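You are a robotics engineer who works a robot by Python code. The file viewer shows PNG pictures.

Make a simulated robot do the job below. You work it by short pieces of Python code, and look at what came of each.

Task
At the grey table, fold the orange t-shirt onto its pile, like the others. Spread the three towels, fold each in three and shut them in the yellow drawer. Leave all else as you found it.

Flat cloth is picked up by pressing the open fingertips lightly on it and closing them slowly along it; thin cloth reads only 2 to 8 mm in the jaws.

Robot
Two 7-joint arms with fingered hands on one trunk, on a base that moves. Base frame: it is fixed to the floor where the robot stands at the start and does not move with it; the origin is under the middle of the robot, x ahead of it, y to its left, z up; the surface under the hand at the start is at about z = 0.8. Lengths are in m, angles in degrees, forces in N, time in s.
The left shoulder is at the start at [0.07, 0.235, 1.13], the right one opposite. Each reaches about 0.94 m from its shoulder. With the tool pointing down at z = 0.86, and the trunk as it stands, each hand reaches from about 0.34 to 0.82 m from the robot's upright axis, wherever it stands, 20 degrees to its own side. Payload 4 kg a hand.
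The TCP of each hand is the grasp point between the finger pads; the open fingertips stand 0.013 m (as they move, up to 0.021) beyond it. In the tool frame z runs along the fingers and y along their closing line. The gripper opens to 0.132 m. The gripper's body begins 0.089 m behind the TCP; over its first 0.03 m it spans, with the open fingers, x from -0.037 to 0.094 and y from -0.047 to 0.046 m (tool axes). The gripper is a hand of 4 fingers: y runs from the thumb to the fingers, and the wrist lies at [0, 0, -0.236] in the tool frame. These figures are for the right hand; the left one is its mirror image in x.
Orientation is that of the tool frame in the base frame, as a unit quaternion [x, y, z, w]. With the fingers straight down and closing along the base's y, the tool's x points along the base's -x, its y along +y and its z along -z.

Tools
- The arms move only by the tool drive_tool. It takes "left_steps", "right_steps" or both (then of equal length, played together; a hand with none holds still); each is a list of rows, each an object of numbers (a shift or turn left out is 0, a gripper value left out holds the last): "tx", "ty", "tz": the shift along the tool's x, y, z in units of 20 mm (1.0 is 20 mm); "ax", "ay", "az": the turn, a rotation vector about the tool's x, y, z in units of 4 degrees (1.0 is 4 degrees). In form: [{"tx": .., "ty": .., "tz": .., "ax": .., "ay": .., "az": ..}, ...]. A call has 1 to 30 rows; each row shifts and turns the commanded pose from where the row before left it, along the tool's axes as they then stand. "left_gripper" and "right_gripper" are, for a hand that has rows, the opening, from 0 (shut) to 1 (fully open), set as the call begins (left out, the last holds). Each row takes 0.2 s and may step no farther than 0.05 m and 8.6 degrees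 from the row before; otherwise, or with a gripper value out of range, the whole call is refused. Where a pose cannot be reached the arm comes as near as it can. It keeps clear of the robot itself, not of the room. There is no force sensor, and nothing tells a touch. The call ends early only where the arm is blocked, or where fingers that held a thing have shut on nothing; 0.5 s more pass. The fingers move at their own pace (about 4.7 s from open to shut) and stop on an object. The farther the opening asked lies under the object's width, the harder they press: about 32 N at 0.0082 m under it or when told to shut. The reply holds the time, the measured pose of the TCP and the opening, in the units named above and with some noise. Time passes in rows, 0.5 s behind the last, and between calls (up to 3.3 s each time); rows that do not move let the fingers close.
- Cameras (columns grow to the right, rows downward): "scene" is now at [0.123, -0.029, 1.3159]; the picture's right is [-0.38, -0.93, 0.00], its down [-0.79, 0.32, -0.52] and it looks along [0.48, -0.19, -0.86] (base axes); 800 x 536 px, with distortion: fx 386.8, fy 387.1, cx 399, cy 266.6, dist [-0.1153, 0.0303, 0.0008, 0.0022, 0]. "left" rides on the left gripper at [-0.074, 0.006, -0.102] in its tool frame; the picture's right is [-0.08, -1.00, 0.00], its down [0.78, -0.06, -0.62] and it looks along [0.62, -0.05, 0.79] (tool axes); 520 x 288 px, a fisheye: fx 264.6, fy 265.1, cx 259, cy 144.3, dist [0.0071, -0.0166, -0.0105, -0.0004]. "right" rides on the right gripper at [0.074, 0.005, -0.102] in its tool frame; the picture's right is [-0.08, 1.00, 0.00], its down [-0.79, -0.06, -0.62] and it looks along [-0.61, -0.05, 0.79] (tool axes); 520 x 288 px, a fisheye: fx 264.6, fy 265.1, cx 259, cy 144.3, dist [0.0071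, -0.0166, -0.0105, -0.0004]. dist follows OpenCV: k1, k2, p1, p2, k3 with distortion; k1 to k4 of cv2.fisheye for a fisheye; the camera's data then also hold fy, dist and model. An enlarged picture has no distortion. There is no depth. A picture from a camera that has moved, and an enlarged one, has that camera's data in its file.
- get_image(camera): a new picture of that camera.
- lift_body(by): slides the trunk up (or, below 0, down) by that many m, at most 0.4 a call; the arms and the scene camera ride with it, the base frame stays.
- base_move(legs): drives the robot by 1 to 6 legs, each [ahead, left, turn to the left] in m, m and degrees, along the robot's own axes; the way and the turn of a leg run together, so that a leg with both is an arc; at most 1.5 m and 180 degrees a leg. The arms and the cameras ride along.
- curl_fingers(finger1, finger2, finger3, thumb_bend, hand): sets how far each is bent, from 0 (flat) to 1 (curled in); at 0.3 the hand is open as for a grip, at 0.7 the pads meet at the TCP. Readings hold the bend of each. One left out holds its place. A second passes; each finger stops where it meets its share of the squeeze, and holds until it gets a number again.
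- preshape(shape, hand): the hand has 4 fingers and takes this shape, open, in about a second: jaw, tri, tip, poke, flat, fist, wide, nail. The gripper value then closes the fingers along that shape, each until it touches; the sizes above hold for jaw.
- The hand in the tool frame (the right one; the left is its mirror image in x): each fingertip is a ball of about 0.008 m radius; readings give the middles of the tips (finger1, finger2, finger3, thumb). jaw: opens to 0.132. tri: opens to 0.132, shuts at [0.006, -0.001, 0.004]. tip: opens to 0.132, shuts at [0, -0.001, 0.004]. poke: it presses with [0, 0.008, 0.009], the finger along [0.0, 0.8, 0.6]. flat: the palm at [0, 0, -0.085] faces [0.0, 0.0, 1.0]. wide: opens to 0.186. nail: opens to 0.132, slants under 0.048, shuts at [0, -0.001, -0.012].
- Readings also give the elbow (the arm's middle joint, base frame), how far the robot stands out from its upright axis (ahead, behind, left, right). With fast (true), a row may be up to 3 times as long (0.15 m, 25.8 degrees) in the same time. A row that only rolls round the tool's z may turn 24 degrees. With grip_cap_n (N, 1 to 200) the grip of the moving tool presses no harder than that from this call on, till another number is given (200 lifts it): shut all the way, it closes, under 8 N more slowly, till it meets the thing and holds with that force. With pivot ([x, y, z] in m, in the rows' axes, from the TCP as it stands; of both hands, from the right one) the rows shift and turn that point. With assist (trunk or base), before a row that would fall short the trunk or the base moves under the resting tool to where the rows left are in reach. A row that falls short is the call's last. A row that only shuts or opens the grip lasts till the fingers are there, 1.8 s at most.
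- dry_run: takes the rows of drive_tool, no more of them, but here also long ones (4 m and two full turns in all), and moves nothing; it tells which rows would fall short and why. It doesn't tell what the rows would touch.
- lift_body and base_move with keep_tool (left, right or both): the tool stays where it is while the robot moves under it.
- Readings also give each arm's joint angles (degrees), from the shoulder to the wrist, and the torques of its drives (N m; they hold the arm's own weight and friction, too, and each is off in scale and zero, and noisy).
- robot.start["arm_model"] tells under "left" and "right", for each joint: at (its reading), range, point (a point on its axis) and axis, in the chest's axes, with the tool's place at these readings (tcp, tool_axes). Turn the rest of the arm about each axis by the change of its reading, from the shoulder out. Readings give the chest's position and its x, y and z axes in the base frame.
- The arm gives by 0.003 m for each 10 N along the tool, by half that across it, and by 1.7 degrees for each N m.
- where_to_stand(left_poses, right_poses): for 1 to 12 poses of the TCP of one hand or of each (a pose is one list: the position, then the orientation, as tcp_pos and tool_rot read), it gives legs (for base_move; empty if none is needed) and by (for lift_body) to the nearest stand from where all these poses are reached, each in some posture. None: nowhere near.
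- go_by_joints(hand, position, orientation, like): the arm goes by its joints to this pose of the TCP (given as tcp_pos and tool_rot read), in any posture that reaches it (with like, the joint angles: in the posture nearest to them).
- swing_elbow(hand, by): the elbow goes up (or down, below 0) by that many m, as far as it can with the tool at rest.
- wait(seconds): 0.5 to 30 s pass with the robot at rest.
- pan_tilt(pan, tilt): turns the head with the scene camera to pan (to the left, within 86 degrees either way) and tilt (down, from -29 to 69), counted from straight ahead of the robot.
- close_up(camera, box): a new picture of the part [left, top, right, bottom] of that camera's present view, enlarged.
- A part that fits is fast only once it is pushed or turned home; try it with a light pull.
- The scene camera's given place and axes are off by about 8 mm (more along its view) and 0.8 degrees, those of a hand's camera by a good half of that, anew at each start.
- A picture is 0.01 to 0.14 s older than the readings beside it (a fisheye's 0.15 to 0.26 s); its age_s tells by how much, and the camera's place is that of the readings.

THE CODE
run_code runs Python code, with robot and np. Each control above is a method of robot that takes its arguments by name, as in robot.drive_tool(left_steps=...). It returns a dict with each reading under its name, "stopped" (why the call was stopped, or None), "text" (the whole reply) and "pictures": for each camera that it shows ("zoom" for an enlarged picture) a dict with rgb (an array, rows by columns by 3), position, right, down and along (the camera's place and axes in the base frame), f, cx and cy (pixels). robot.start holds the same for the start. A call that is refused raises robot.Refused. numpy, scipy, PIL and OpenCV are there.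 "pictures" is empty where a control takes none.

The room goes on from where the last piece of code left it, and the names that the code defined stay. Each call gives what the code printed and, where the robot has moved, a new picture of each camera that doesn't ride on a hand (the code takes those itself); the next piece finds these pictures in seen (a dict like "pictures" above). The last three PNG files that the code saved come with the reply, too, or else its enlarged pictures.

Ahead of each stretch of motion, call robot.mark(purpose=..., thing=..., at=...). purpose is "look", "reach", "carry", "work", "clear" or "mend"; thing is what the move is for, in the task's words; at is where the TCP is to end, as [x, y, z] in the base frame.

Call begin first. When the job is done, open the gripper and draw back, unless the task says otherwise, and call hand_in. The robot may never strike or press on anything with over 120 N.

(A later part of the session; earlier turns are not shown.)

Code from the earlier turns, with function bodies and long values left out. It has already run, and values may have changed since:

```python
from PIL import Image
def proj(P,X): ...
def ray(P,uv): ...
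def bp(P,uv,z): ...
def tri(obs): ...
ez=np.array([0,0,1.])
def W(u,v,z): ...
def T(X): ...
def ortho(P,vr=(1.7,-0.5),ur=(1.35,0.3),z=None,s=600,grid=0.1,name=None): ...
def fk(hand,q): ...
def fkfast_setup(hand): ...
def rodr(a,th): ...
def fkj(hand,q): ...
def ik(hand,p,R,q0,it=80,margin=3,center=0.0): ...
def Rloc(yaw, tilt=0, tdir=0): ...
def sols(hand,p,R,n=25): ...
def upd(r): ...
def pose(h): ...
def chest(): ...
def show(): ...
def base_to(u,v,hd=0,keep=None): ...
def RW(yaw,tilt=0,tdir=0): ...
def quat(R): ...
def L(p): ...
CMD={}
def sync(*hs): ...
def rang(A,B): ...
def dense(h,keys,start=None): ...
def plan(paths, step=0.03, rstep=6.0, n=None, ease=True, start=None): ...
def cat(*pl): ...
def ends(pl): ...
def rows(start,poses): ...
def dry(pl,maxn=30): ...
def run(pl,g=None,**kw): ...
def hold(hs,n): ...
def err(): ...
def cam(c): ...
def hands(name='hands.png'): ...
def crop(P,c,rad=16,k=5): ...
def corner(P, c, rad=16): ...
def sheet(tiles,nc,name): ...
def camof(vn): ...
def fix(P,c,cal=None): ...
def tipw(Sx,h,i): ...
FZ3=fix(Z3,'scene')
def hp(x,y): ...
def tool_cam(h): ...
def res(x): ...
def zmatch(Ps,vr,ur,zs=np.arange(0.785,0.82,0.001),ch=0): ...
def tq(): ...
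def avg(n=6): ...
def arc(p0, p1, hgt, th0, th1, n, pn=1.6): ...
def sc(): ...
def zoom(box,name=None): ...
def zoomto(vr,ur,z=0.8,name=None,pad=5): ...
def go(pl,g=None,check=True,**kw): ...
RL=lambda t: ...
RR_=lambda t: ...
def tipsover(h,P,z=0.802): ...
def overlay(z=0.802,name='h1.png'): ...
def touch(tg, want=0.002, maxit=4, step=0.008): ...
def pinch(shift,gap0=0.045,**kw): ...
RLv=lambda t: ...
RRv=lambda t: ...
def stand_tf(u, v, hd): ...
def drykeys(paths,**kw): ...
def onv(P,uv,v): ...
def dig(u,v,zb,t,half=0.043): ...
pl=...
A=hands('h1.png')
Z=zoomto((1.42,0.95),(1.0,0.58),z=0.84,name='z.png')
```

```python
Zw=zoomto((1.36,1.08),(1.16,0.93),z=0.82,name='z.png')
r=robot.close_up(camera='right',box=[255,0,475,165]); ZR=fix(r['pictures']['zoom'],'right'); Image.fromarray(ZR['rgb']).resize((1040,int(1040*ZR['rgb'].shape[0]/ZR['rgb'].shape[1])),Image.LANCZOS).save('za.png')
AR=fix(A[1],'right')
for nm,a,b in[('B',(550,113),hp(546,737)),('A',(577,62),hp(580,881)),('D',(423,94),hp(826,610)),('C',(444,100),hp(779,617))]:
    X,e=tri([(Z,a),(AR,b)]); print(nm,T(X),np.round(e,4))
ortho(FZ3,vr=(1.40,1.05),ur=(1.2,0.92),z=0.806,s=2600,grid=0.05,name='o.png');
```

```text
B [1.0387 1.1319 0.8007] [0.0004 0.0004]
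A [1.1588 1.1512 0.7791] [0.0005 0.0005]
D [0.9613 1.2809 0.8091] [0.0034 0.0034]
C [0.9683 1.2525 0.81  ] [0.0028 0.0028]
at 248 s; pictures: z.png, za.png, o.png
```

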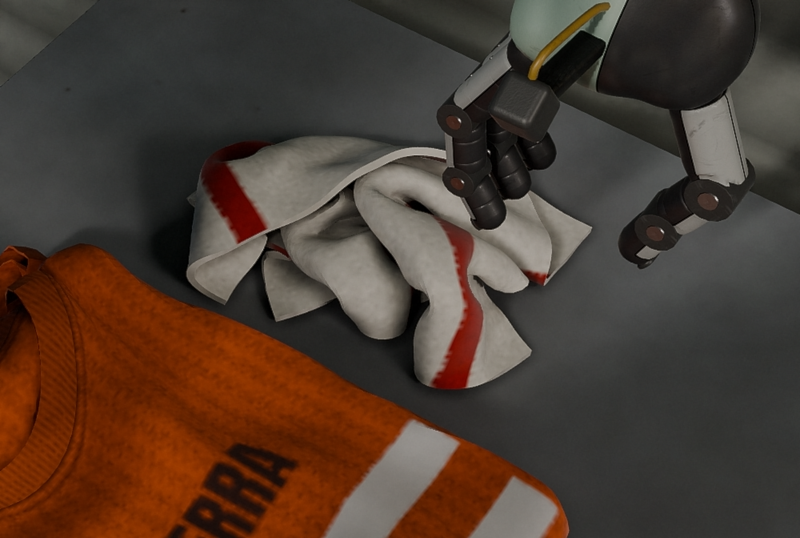

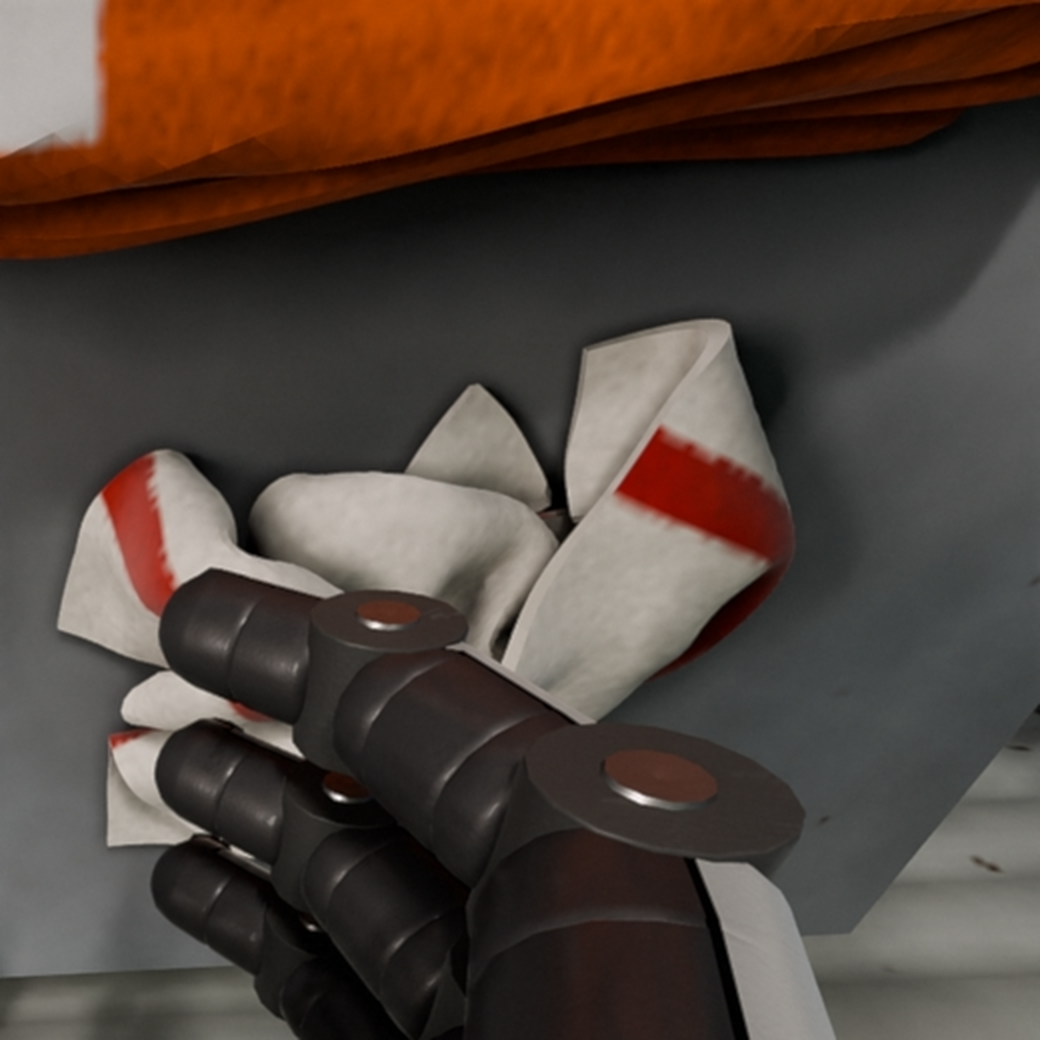

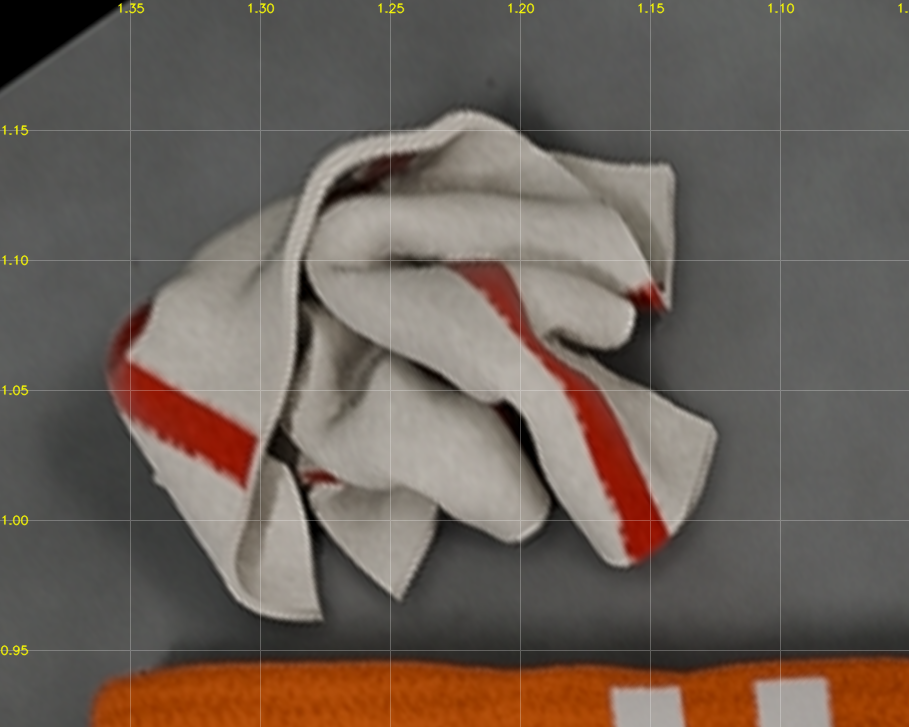

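```python
robot.mark(purpose="reach", thing="white towel, first corner", at=L(W(1.03,1.143,0.818)))
Rb=RW(110,5,110)
go(plan({'right':[(W(1.02,1.135,0.91),Rb),(W(1.03,1.143,0.858),Rb)]},step=0.022),g={'right':0.038}); err()
A=overlay(0.804)
print(T(bp(A[1],[hp(500,700)],0.804)))
```

```text
err left [-0.1 -0.1  0. ] 0.0 gap 0.0453 tips [[-0.0232, 0.0303, 0.0054], [-0.0003, 0.031, 0.005], [0.0223, 0.0308, 0.0053], [0.0002, -0.0328, 0.0035]]
  err right [0.1 0.3 0.1] 0.6 gap 0.0372 tips [[0.0233, 0.027, 0.0059], [-0.0003, 0.0257, 0.0051], [-0.0229, 0.028, 0.0065], [0.0, -0.0274, 0.0041]]
[[1.0149 1.1377 0.804 ]]
at 250 s; pictures: scene, h1.png
```

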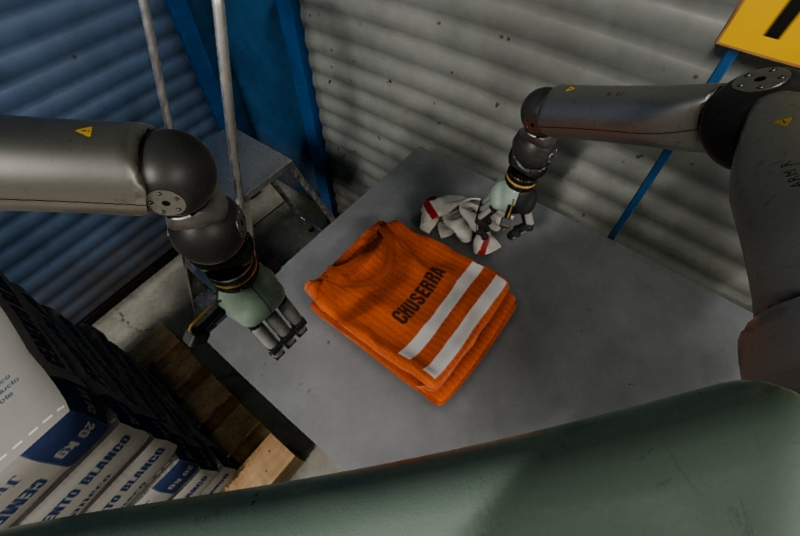

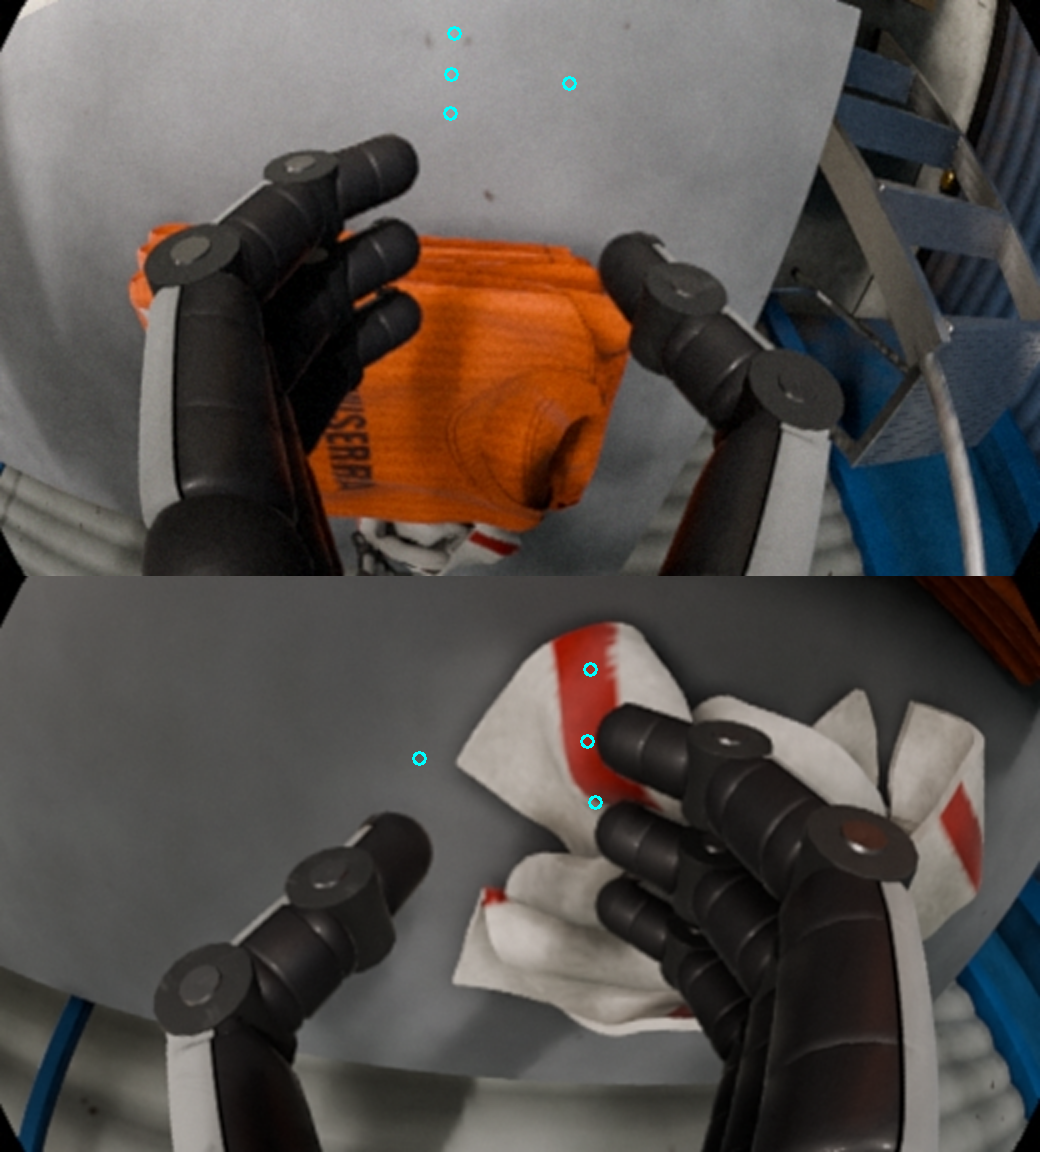

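```python
touch({'right':(1.03,1.145,0.820)},want=0.0016,step=0.012); 
robot.mark(purpose="work", thing="white towel, pinch the corner", at=L(W(1.032,1.14,0.82)))
pinch({'right':(0.002,-0.005,0.0)},gap0=0.038); err()
A=hands('h1.png')
```

```text
give {'right': (np.float64(2.9), np.float64(0.8229))}
  err left [-0.1  0.1  0.2] 0.0 gap 0.0453 tips [[-0.0232, 0.0303, 0.0054], [-0.0003, 0.031, 0.005], [0.0223, 0.0308, 0.0053], [0.0002, -0.0328, 0.0035]]
  err right [0.1 0.7 1.4] 0.1 gap 0.0 tips [[0.0231, -0.0151, -0.0028], [0.0007, 0.0123, 0.0094], [-0.0227, 0.0005, -0.0015], [0.0005, 0.0048, -0.0008]]
at 255 s; pictures: scene, h1.png
```

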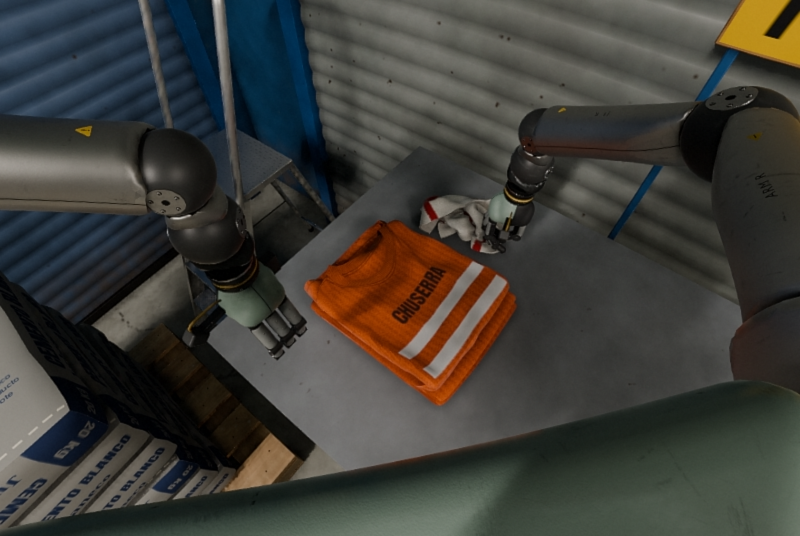

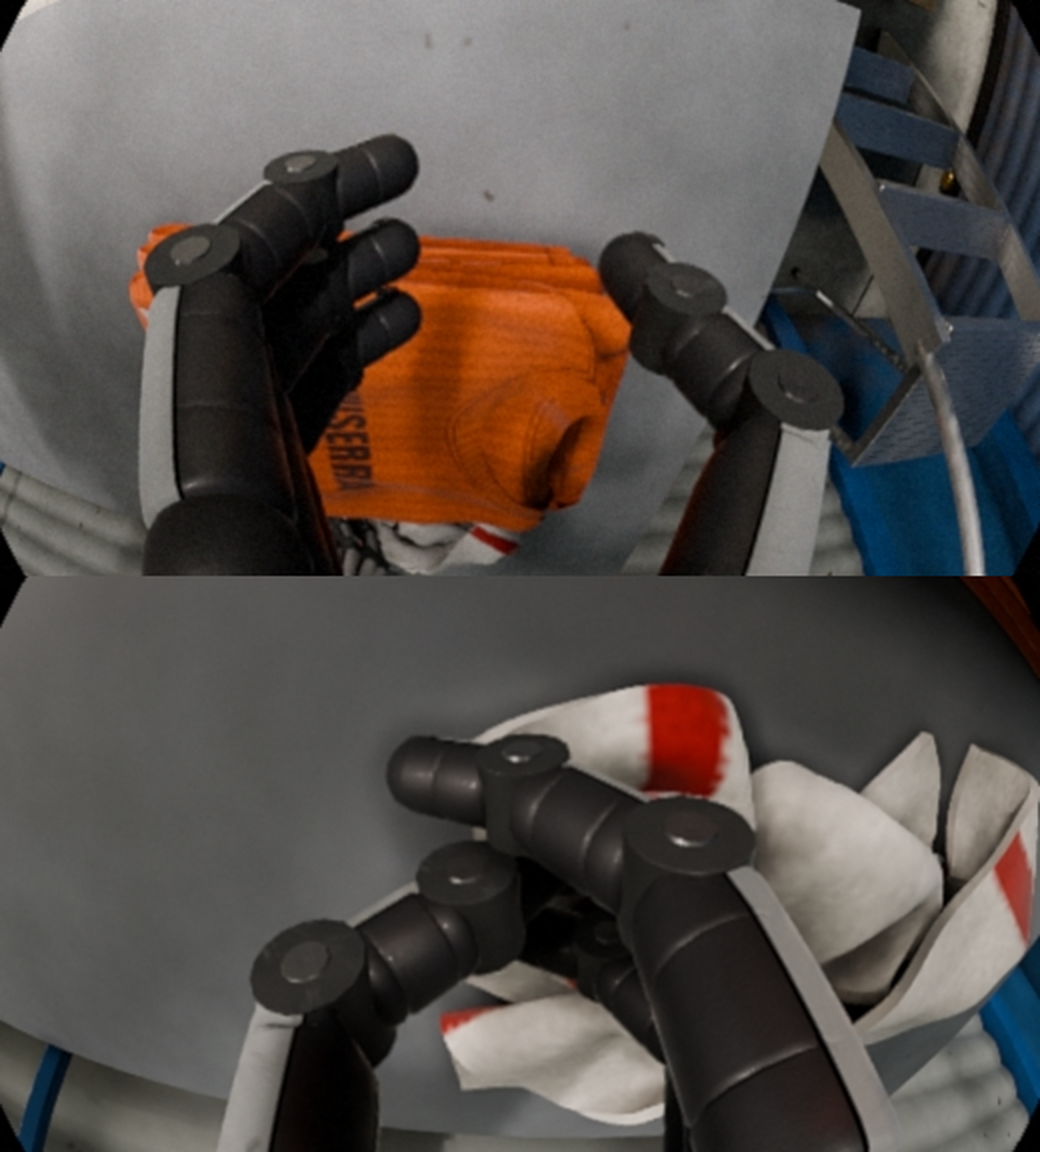

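```python
robot.mark(purpose="mend", thing="white towel, first corner", at=L(W(1.03,1.14,0.855)))
go(plan({'right':[W(1.03,1.14,0.84)]},n=3,ease=False)); 
A=hands('h2.png')
go(plan({'right':[W(1.03,1.138,0.86)]},n=8,ease=False),g={'right':0.045}); err()
A=overlay(0.804)
Zw=zoomto((1.36,1.05),(1.18,0.93),z=0.82,name='z.png')
```

```text
err left [-0.2 -0.1  0.2] 0.0 gap 0.0453 tips [[-0.0232, 0.0303, 0.0054], [-0.0003, 0.031, 0.005], [0.0223, 0.0308, 0.0053], [0.0002, -0.0328, 0.0035]]
  err right [ 0.2 -0.7  0.5] 0.2 gap 0.045 tips [[0.0236, 0.0298, 0.0049], [0.0002, 0.0311, 0.0046], [-0.0232, 0.0301, 0.0042], [0.0008, -0.0319, 0.0041]]
at 260 s; pictures: scene, h2.png, h1.png, z.png
```

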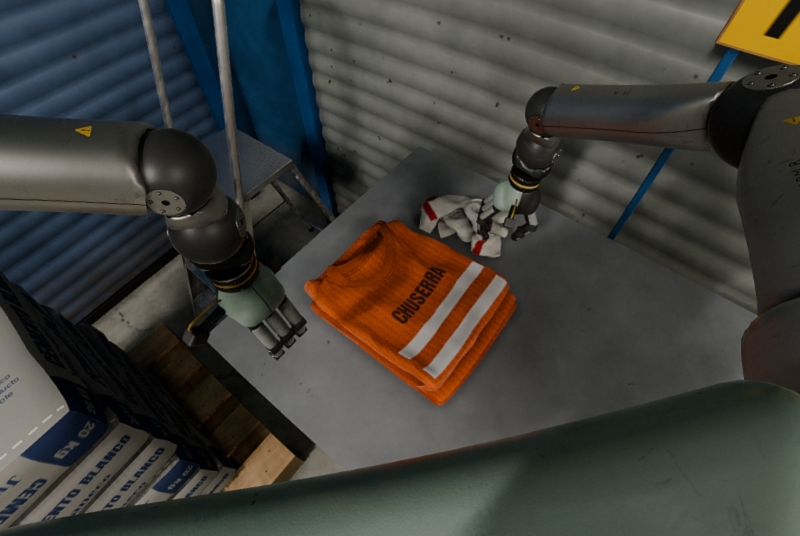

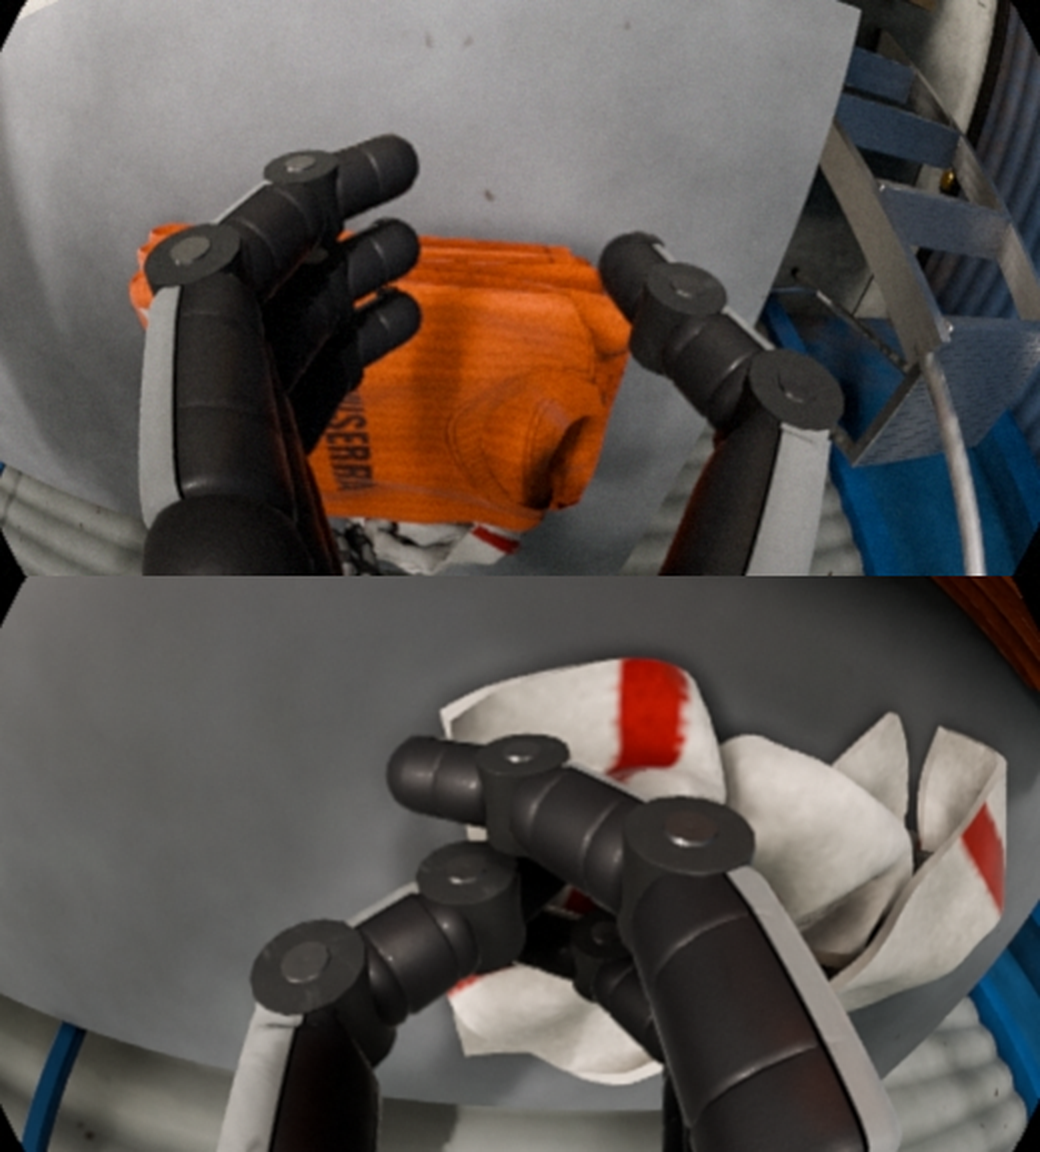

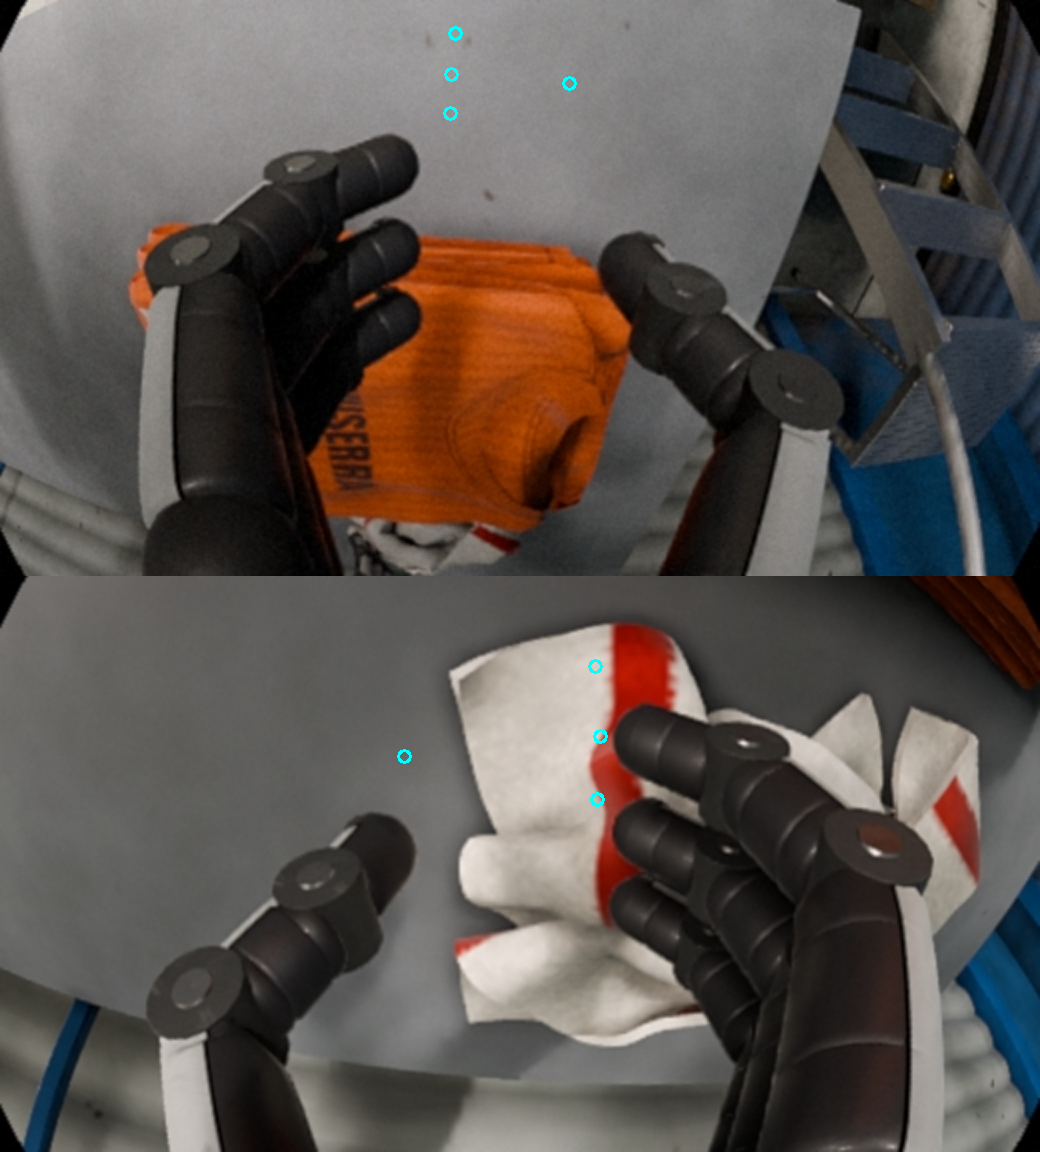

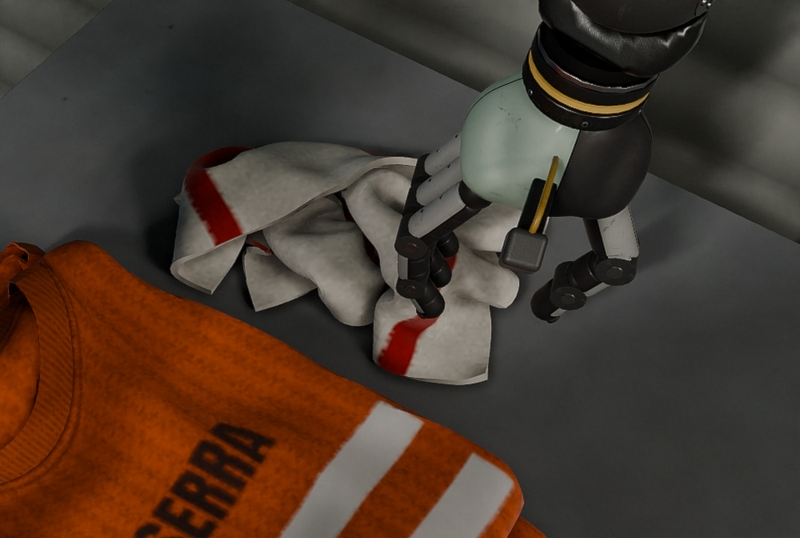

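```python
for nm,a,b in[('corner',(488,378),hp(450,672)),('edge',(491,308),hp(495,833)),('stripe end',(404,377),hp(612,625))]:
    X,e=tri([(Zw,a),(A[1],b)]); print(nm,T(X),np.round(e,4),T(bp(A[1],[b],0.808)))
```

```text
corner [1.0096 1.1156 0.8055] [0.0003 0.0003] [[1.0088 1.1158 0.808 ]]
edge [1.077  1.1463 0.781 ] [0.0011 0.0011] [[1.0599 1.142  0.808 ]]
stripe end [0.9839 1.157  0.8019] [0.0017 0.0017] [[0.9834 1.1569 0.808 ]]
at 260 s; pictures: none, as the robot has not moved
```

```python
Rb=RW(117,6,117)
go(plan({'right':[(W(1.022,1.1355,0.84),Rb)]},n=3,ease=False),g={'right':0.031})
touch({'right':(1.022,1.1355,0.817)},want=0.0016,step=0.01); err()
A=hands('h2.png')
pinch({'right':(0.002,-0.004,-0.0005)},gap0=0.031); err()
A=hands('h1.png')
```

```text
give {'right': (np.float64(3.6), np.float64(0.8206))}
  err left [-0.8 -0.1  0.2] 0.1 gap 0.0453 tips [[-0.0232, 0.0303, 0.0054], [-0.0003, 0.031, 0.005], [0.0223, 0.0308, 0.0053], [0.0002, -0.0328, 0.0035]]
  err right [-0.1  0.2  3.6] 0.2 gap 0.0307 tips [[0.0224, 0.0232, 0.0049], [-0.0001, 0.0228, 0.0049], [-0.0232, 0.0218, 0.0036], [-0.0007, -0.0246, 0.0043]]
  err left [-0.6  0.2  0.1] 0.1 gap 0.0453 tips [[-0.0232, 0.0303, 0.0054], [-0.0003, 0.031, 0.005], [0.0223, 0.0308, 0.0053], [0.0002, -0.0328, 0.0035]]
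  err right [-0.   0.9  3.9] 0.1 gap 0.0 tips [[0.0225, -0.0137, -0.0026], [-0.0007, 0.0145, 0.0075], [-0.0238, 0.0018, -0.0008], [-0.0001, 0.0075, -0.0016]]
at 266 s; pictures: scene, h2.png, h1.png
```

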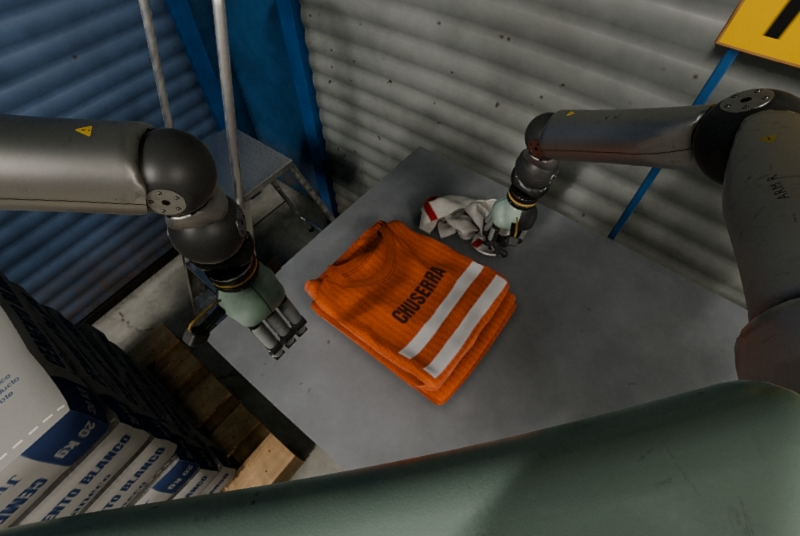

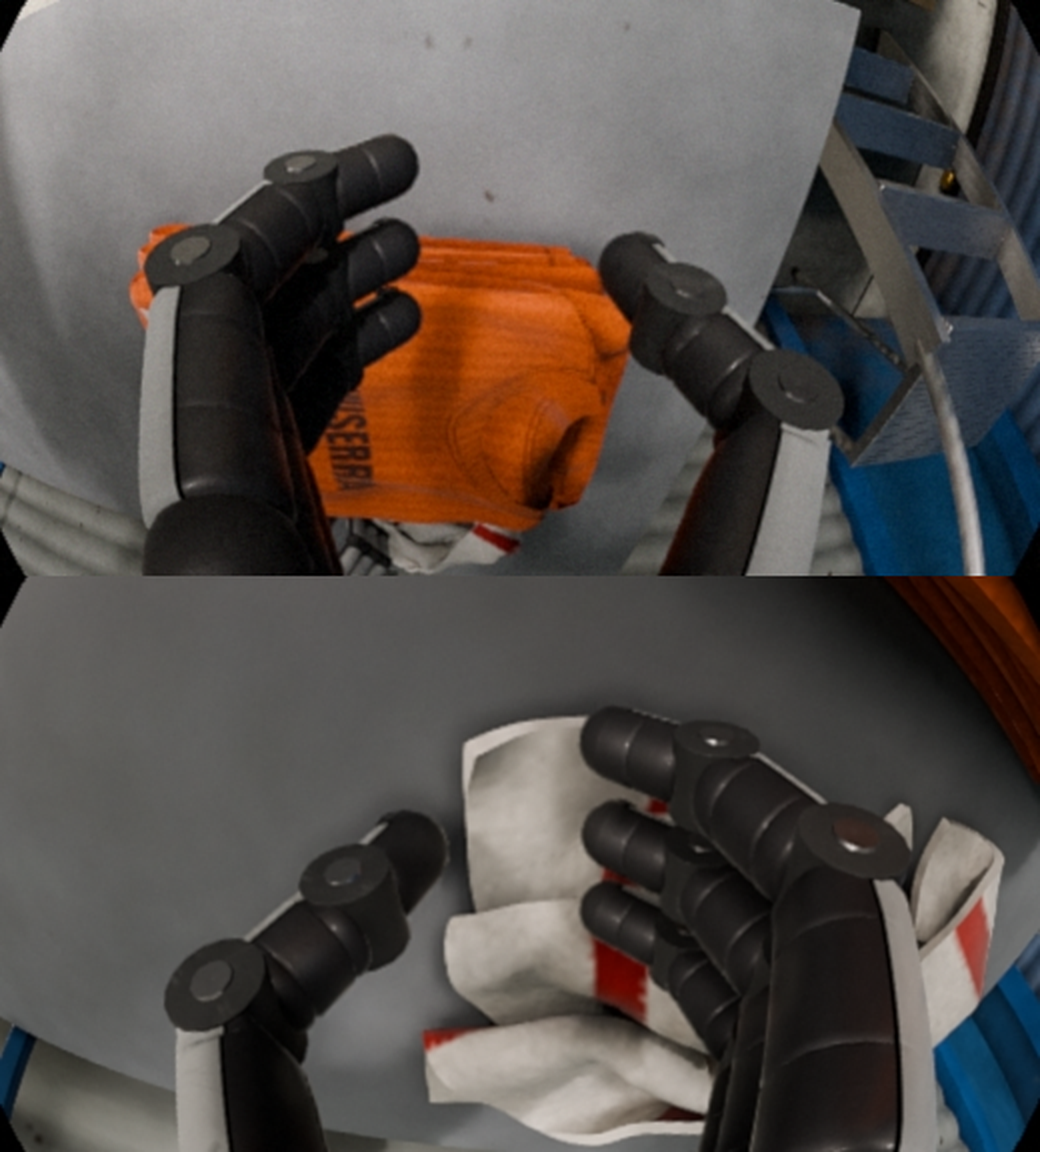

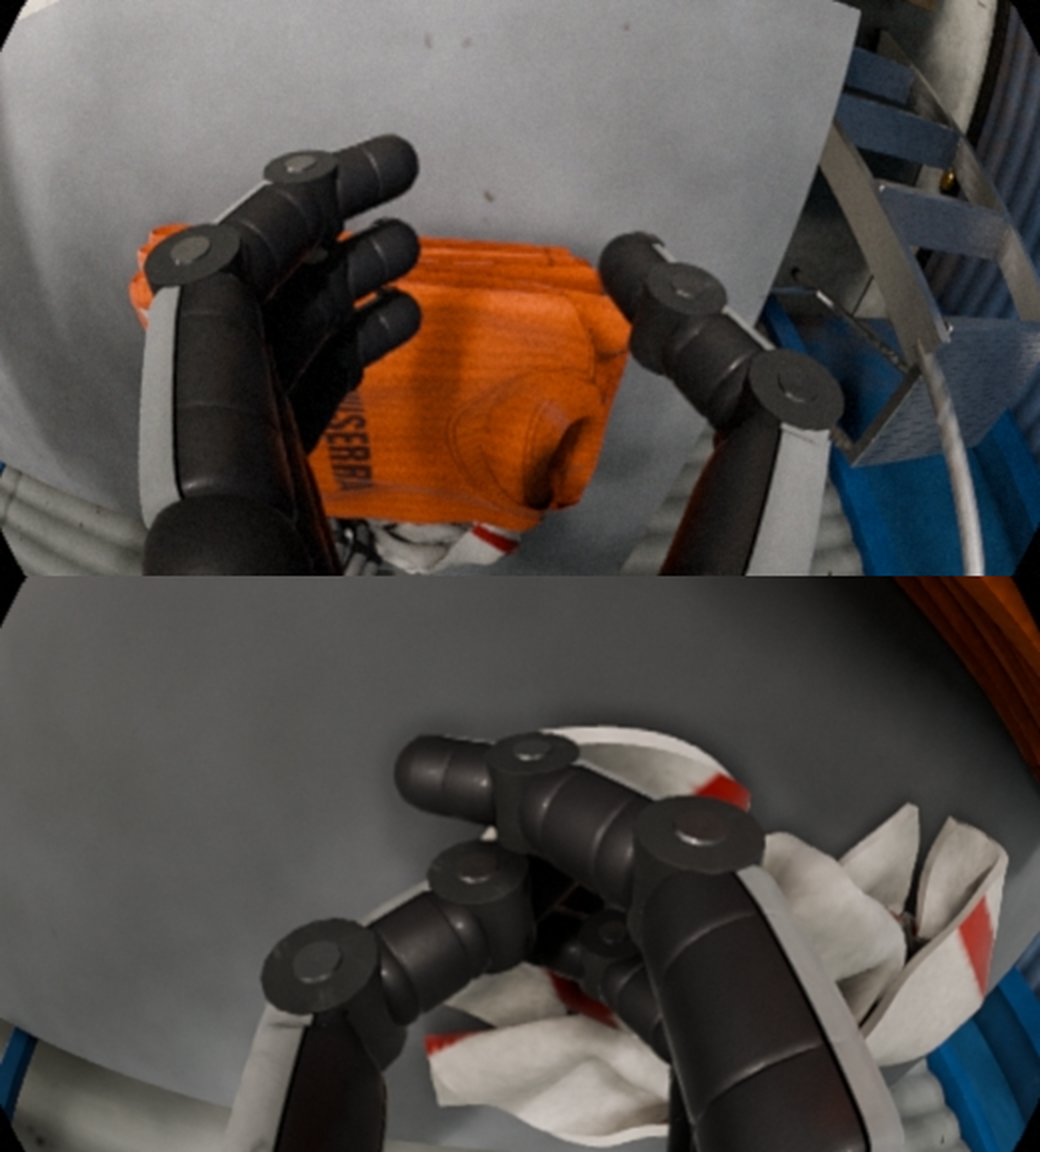

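```python
show()
hands('h.png')
zoomto((0.95,1.45),(0.85,1.25),0.81,'z.png',0.02)
```

```text
t 265.4 base uv [0.3753 0.8918] hd 48.4 chest z 1.3162 out [0.66, 0.29, 0.47, 0.51]
  left [0.5403 1.2899 0.9798] y [-0.   -1.   -0.01] z [-0.01  0.01 -1.  ] gap 0.0453 q [109.2, 31.9, -117.5, 126.5, -67.3, 3.0, 42.6] elb [0.32 1.43 1.4 ]
  right [1.024  1.1324 0.8204] y [-0.45  0.89  0.11] z [-0.05  0.1  -0.99] gap 0.0 q [87.1, 37.3, -123.9, 68.1, -50.2, 13.6, 57.2] elb [0.93 0.88 1.28]
at 269 s; pictures: h.png, z.png
```

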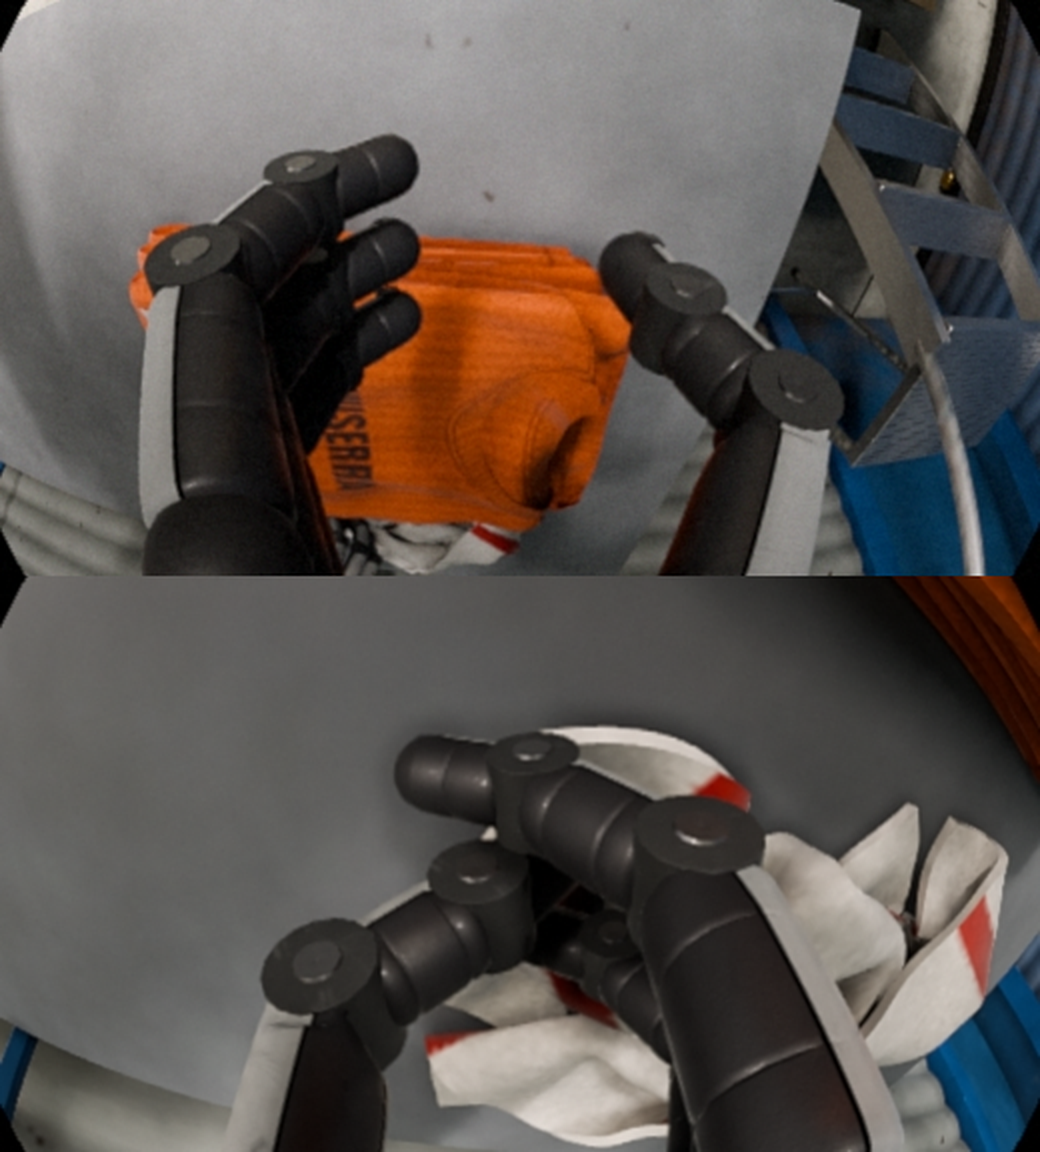

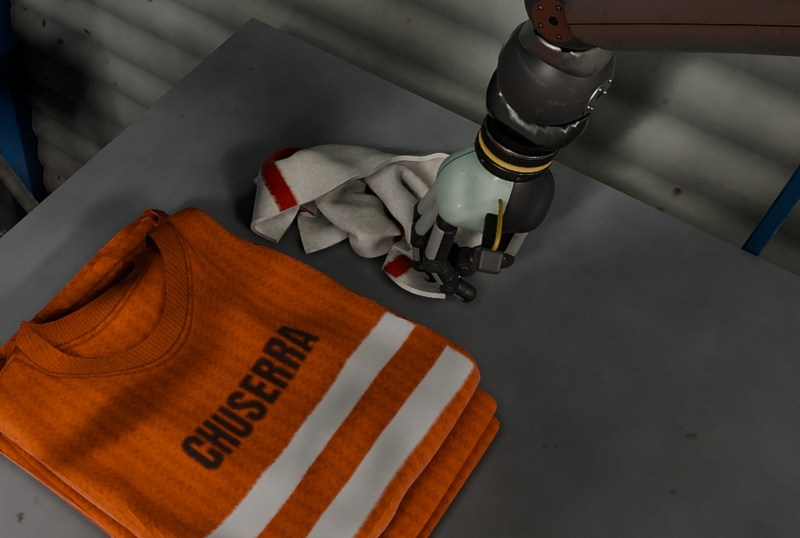

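```python
robot.mark(purpose='carry',thing='white towel',at=list(CMD['right'][0]+ez*0.04))
go(plan({'right':[CMD['right'][0]+ez*0.04]},step=0.012,ease=False),check=False)
err()
hands('h.png')
zoomto((0.95,1.45),(0.85,1.25),0.81,'z.png',0.02)
```

```text
err left [0.1 0.  0.2] 0.1 gap 0.0453 tips [[-0.0232, 0.0303, 0.0054], [-0.0003, 0.031, 0.005], [0.0223, 0.0308, 0.0053], [0.0002, -0.0328, 0.0035]]
  err right [ 0.9 -1.1  0.1] 0.1 gap 0.0 tips [[0.0225, 0.0, 0.0042], [0.0005, 0.0107, 0.0076], [-0.023, 0.0142, 0.004], [0.0004, -0.001, 0.0025]]
at 270 s; pictures: scene, h.png, z.png
```

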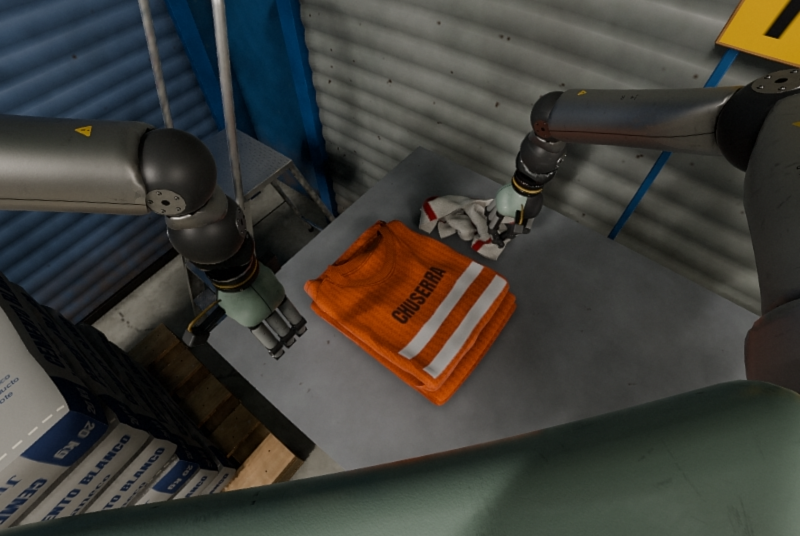

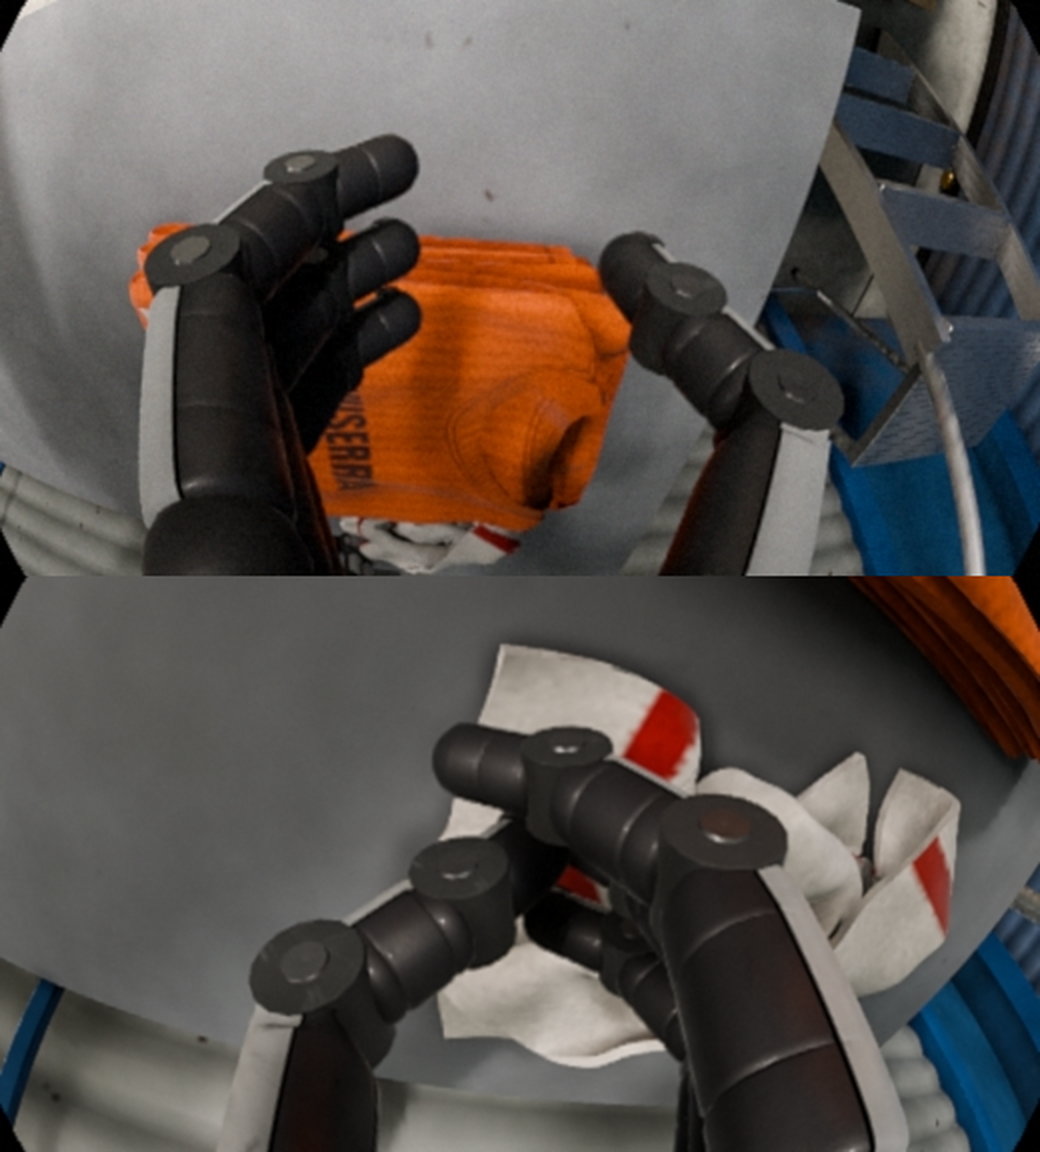

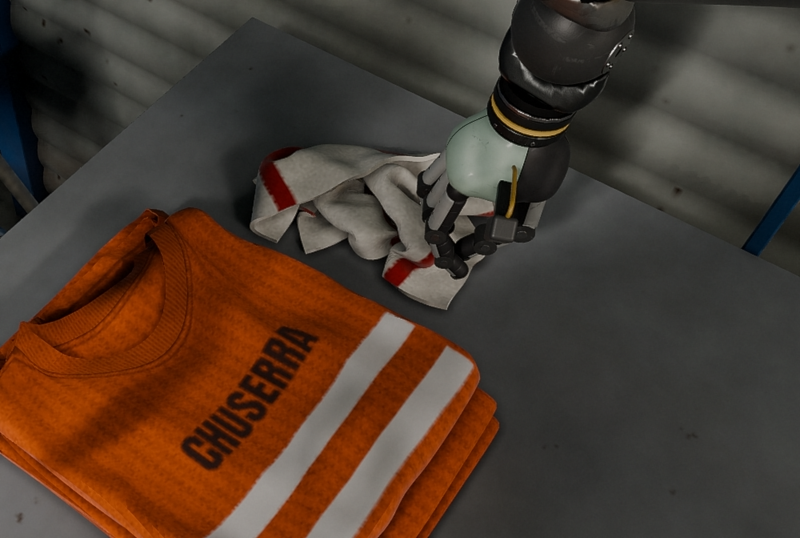

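```python
robot.mark(purpose='mend',thing='white towel',at=list(CMD['right'][0]))
Pa=fix(cam('right'),'right')
go(plan({'right':[(CMD['right'][0]+ez*0.015,RW(117,0,117))]},n=7,ease=False),g={'right':0.06},check=False)
err()
a,b=hands('h.png'); Pb=fix(b,'right')
Z=zoomto((1.05,1.4),(0.92,1.2),0.81,'z.png',0.02)
ortho(Pb,(1.4,1.05),(1.2,0.92),0.805,s=2600,grid=0.05,name='o.png')
```

```text
err left [-0.   0.3  0. ] 0.0 gap 0.0453 tips [[-0.0232, 0.0303, 0.0054], [-0.0003, 0.031, 0.005], [0.0223, 0.0308, 0.0053], [0.0002, -0.0328, 0.0035]]
  err right [ 0.  -0.4 -0.8] 0.2 gap 0.0598 tips [[0.0233, 0.0377, 0.0049], [0.0003, 0.0368, 0.005], [-0.0228, 0.0379, 0.0053], [-0.0001, -0.0397, 0.0027]]
at 272 s; pictures: scene, h.png, z.png, o.png
```

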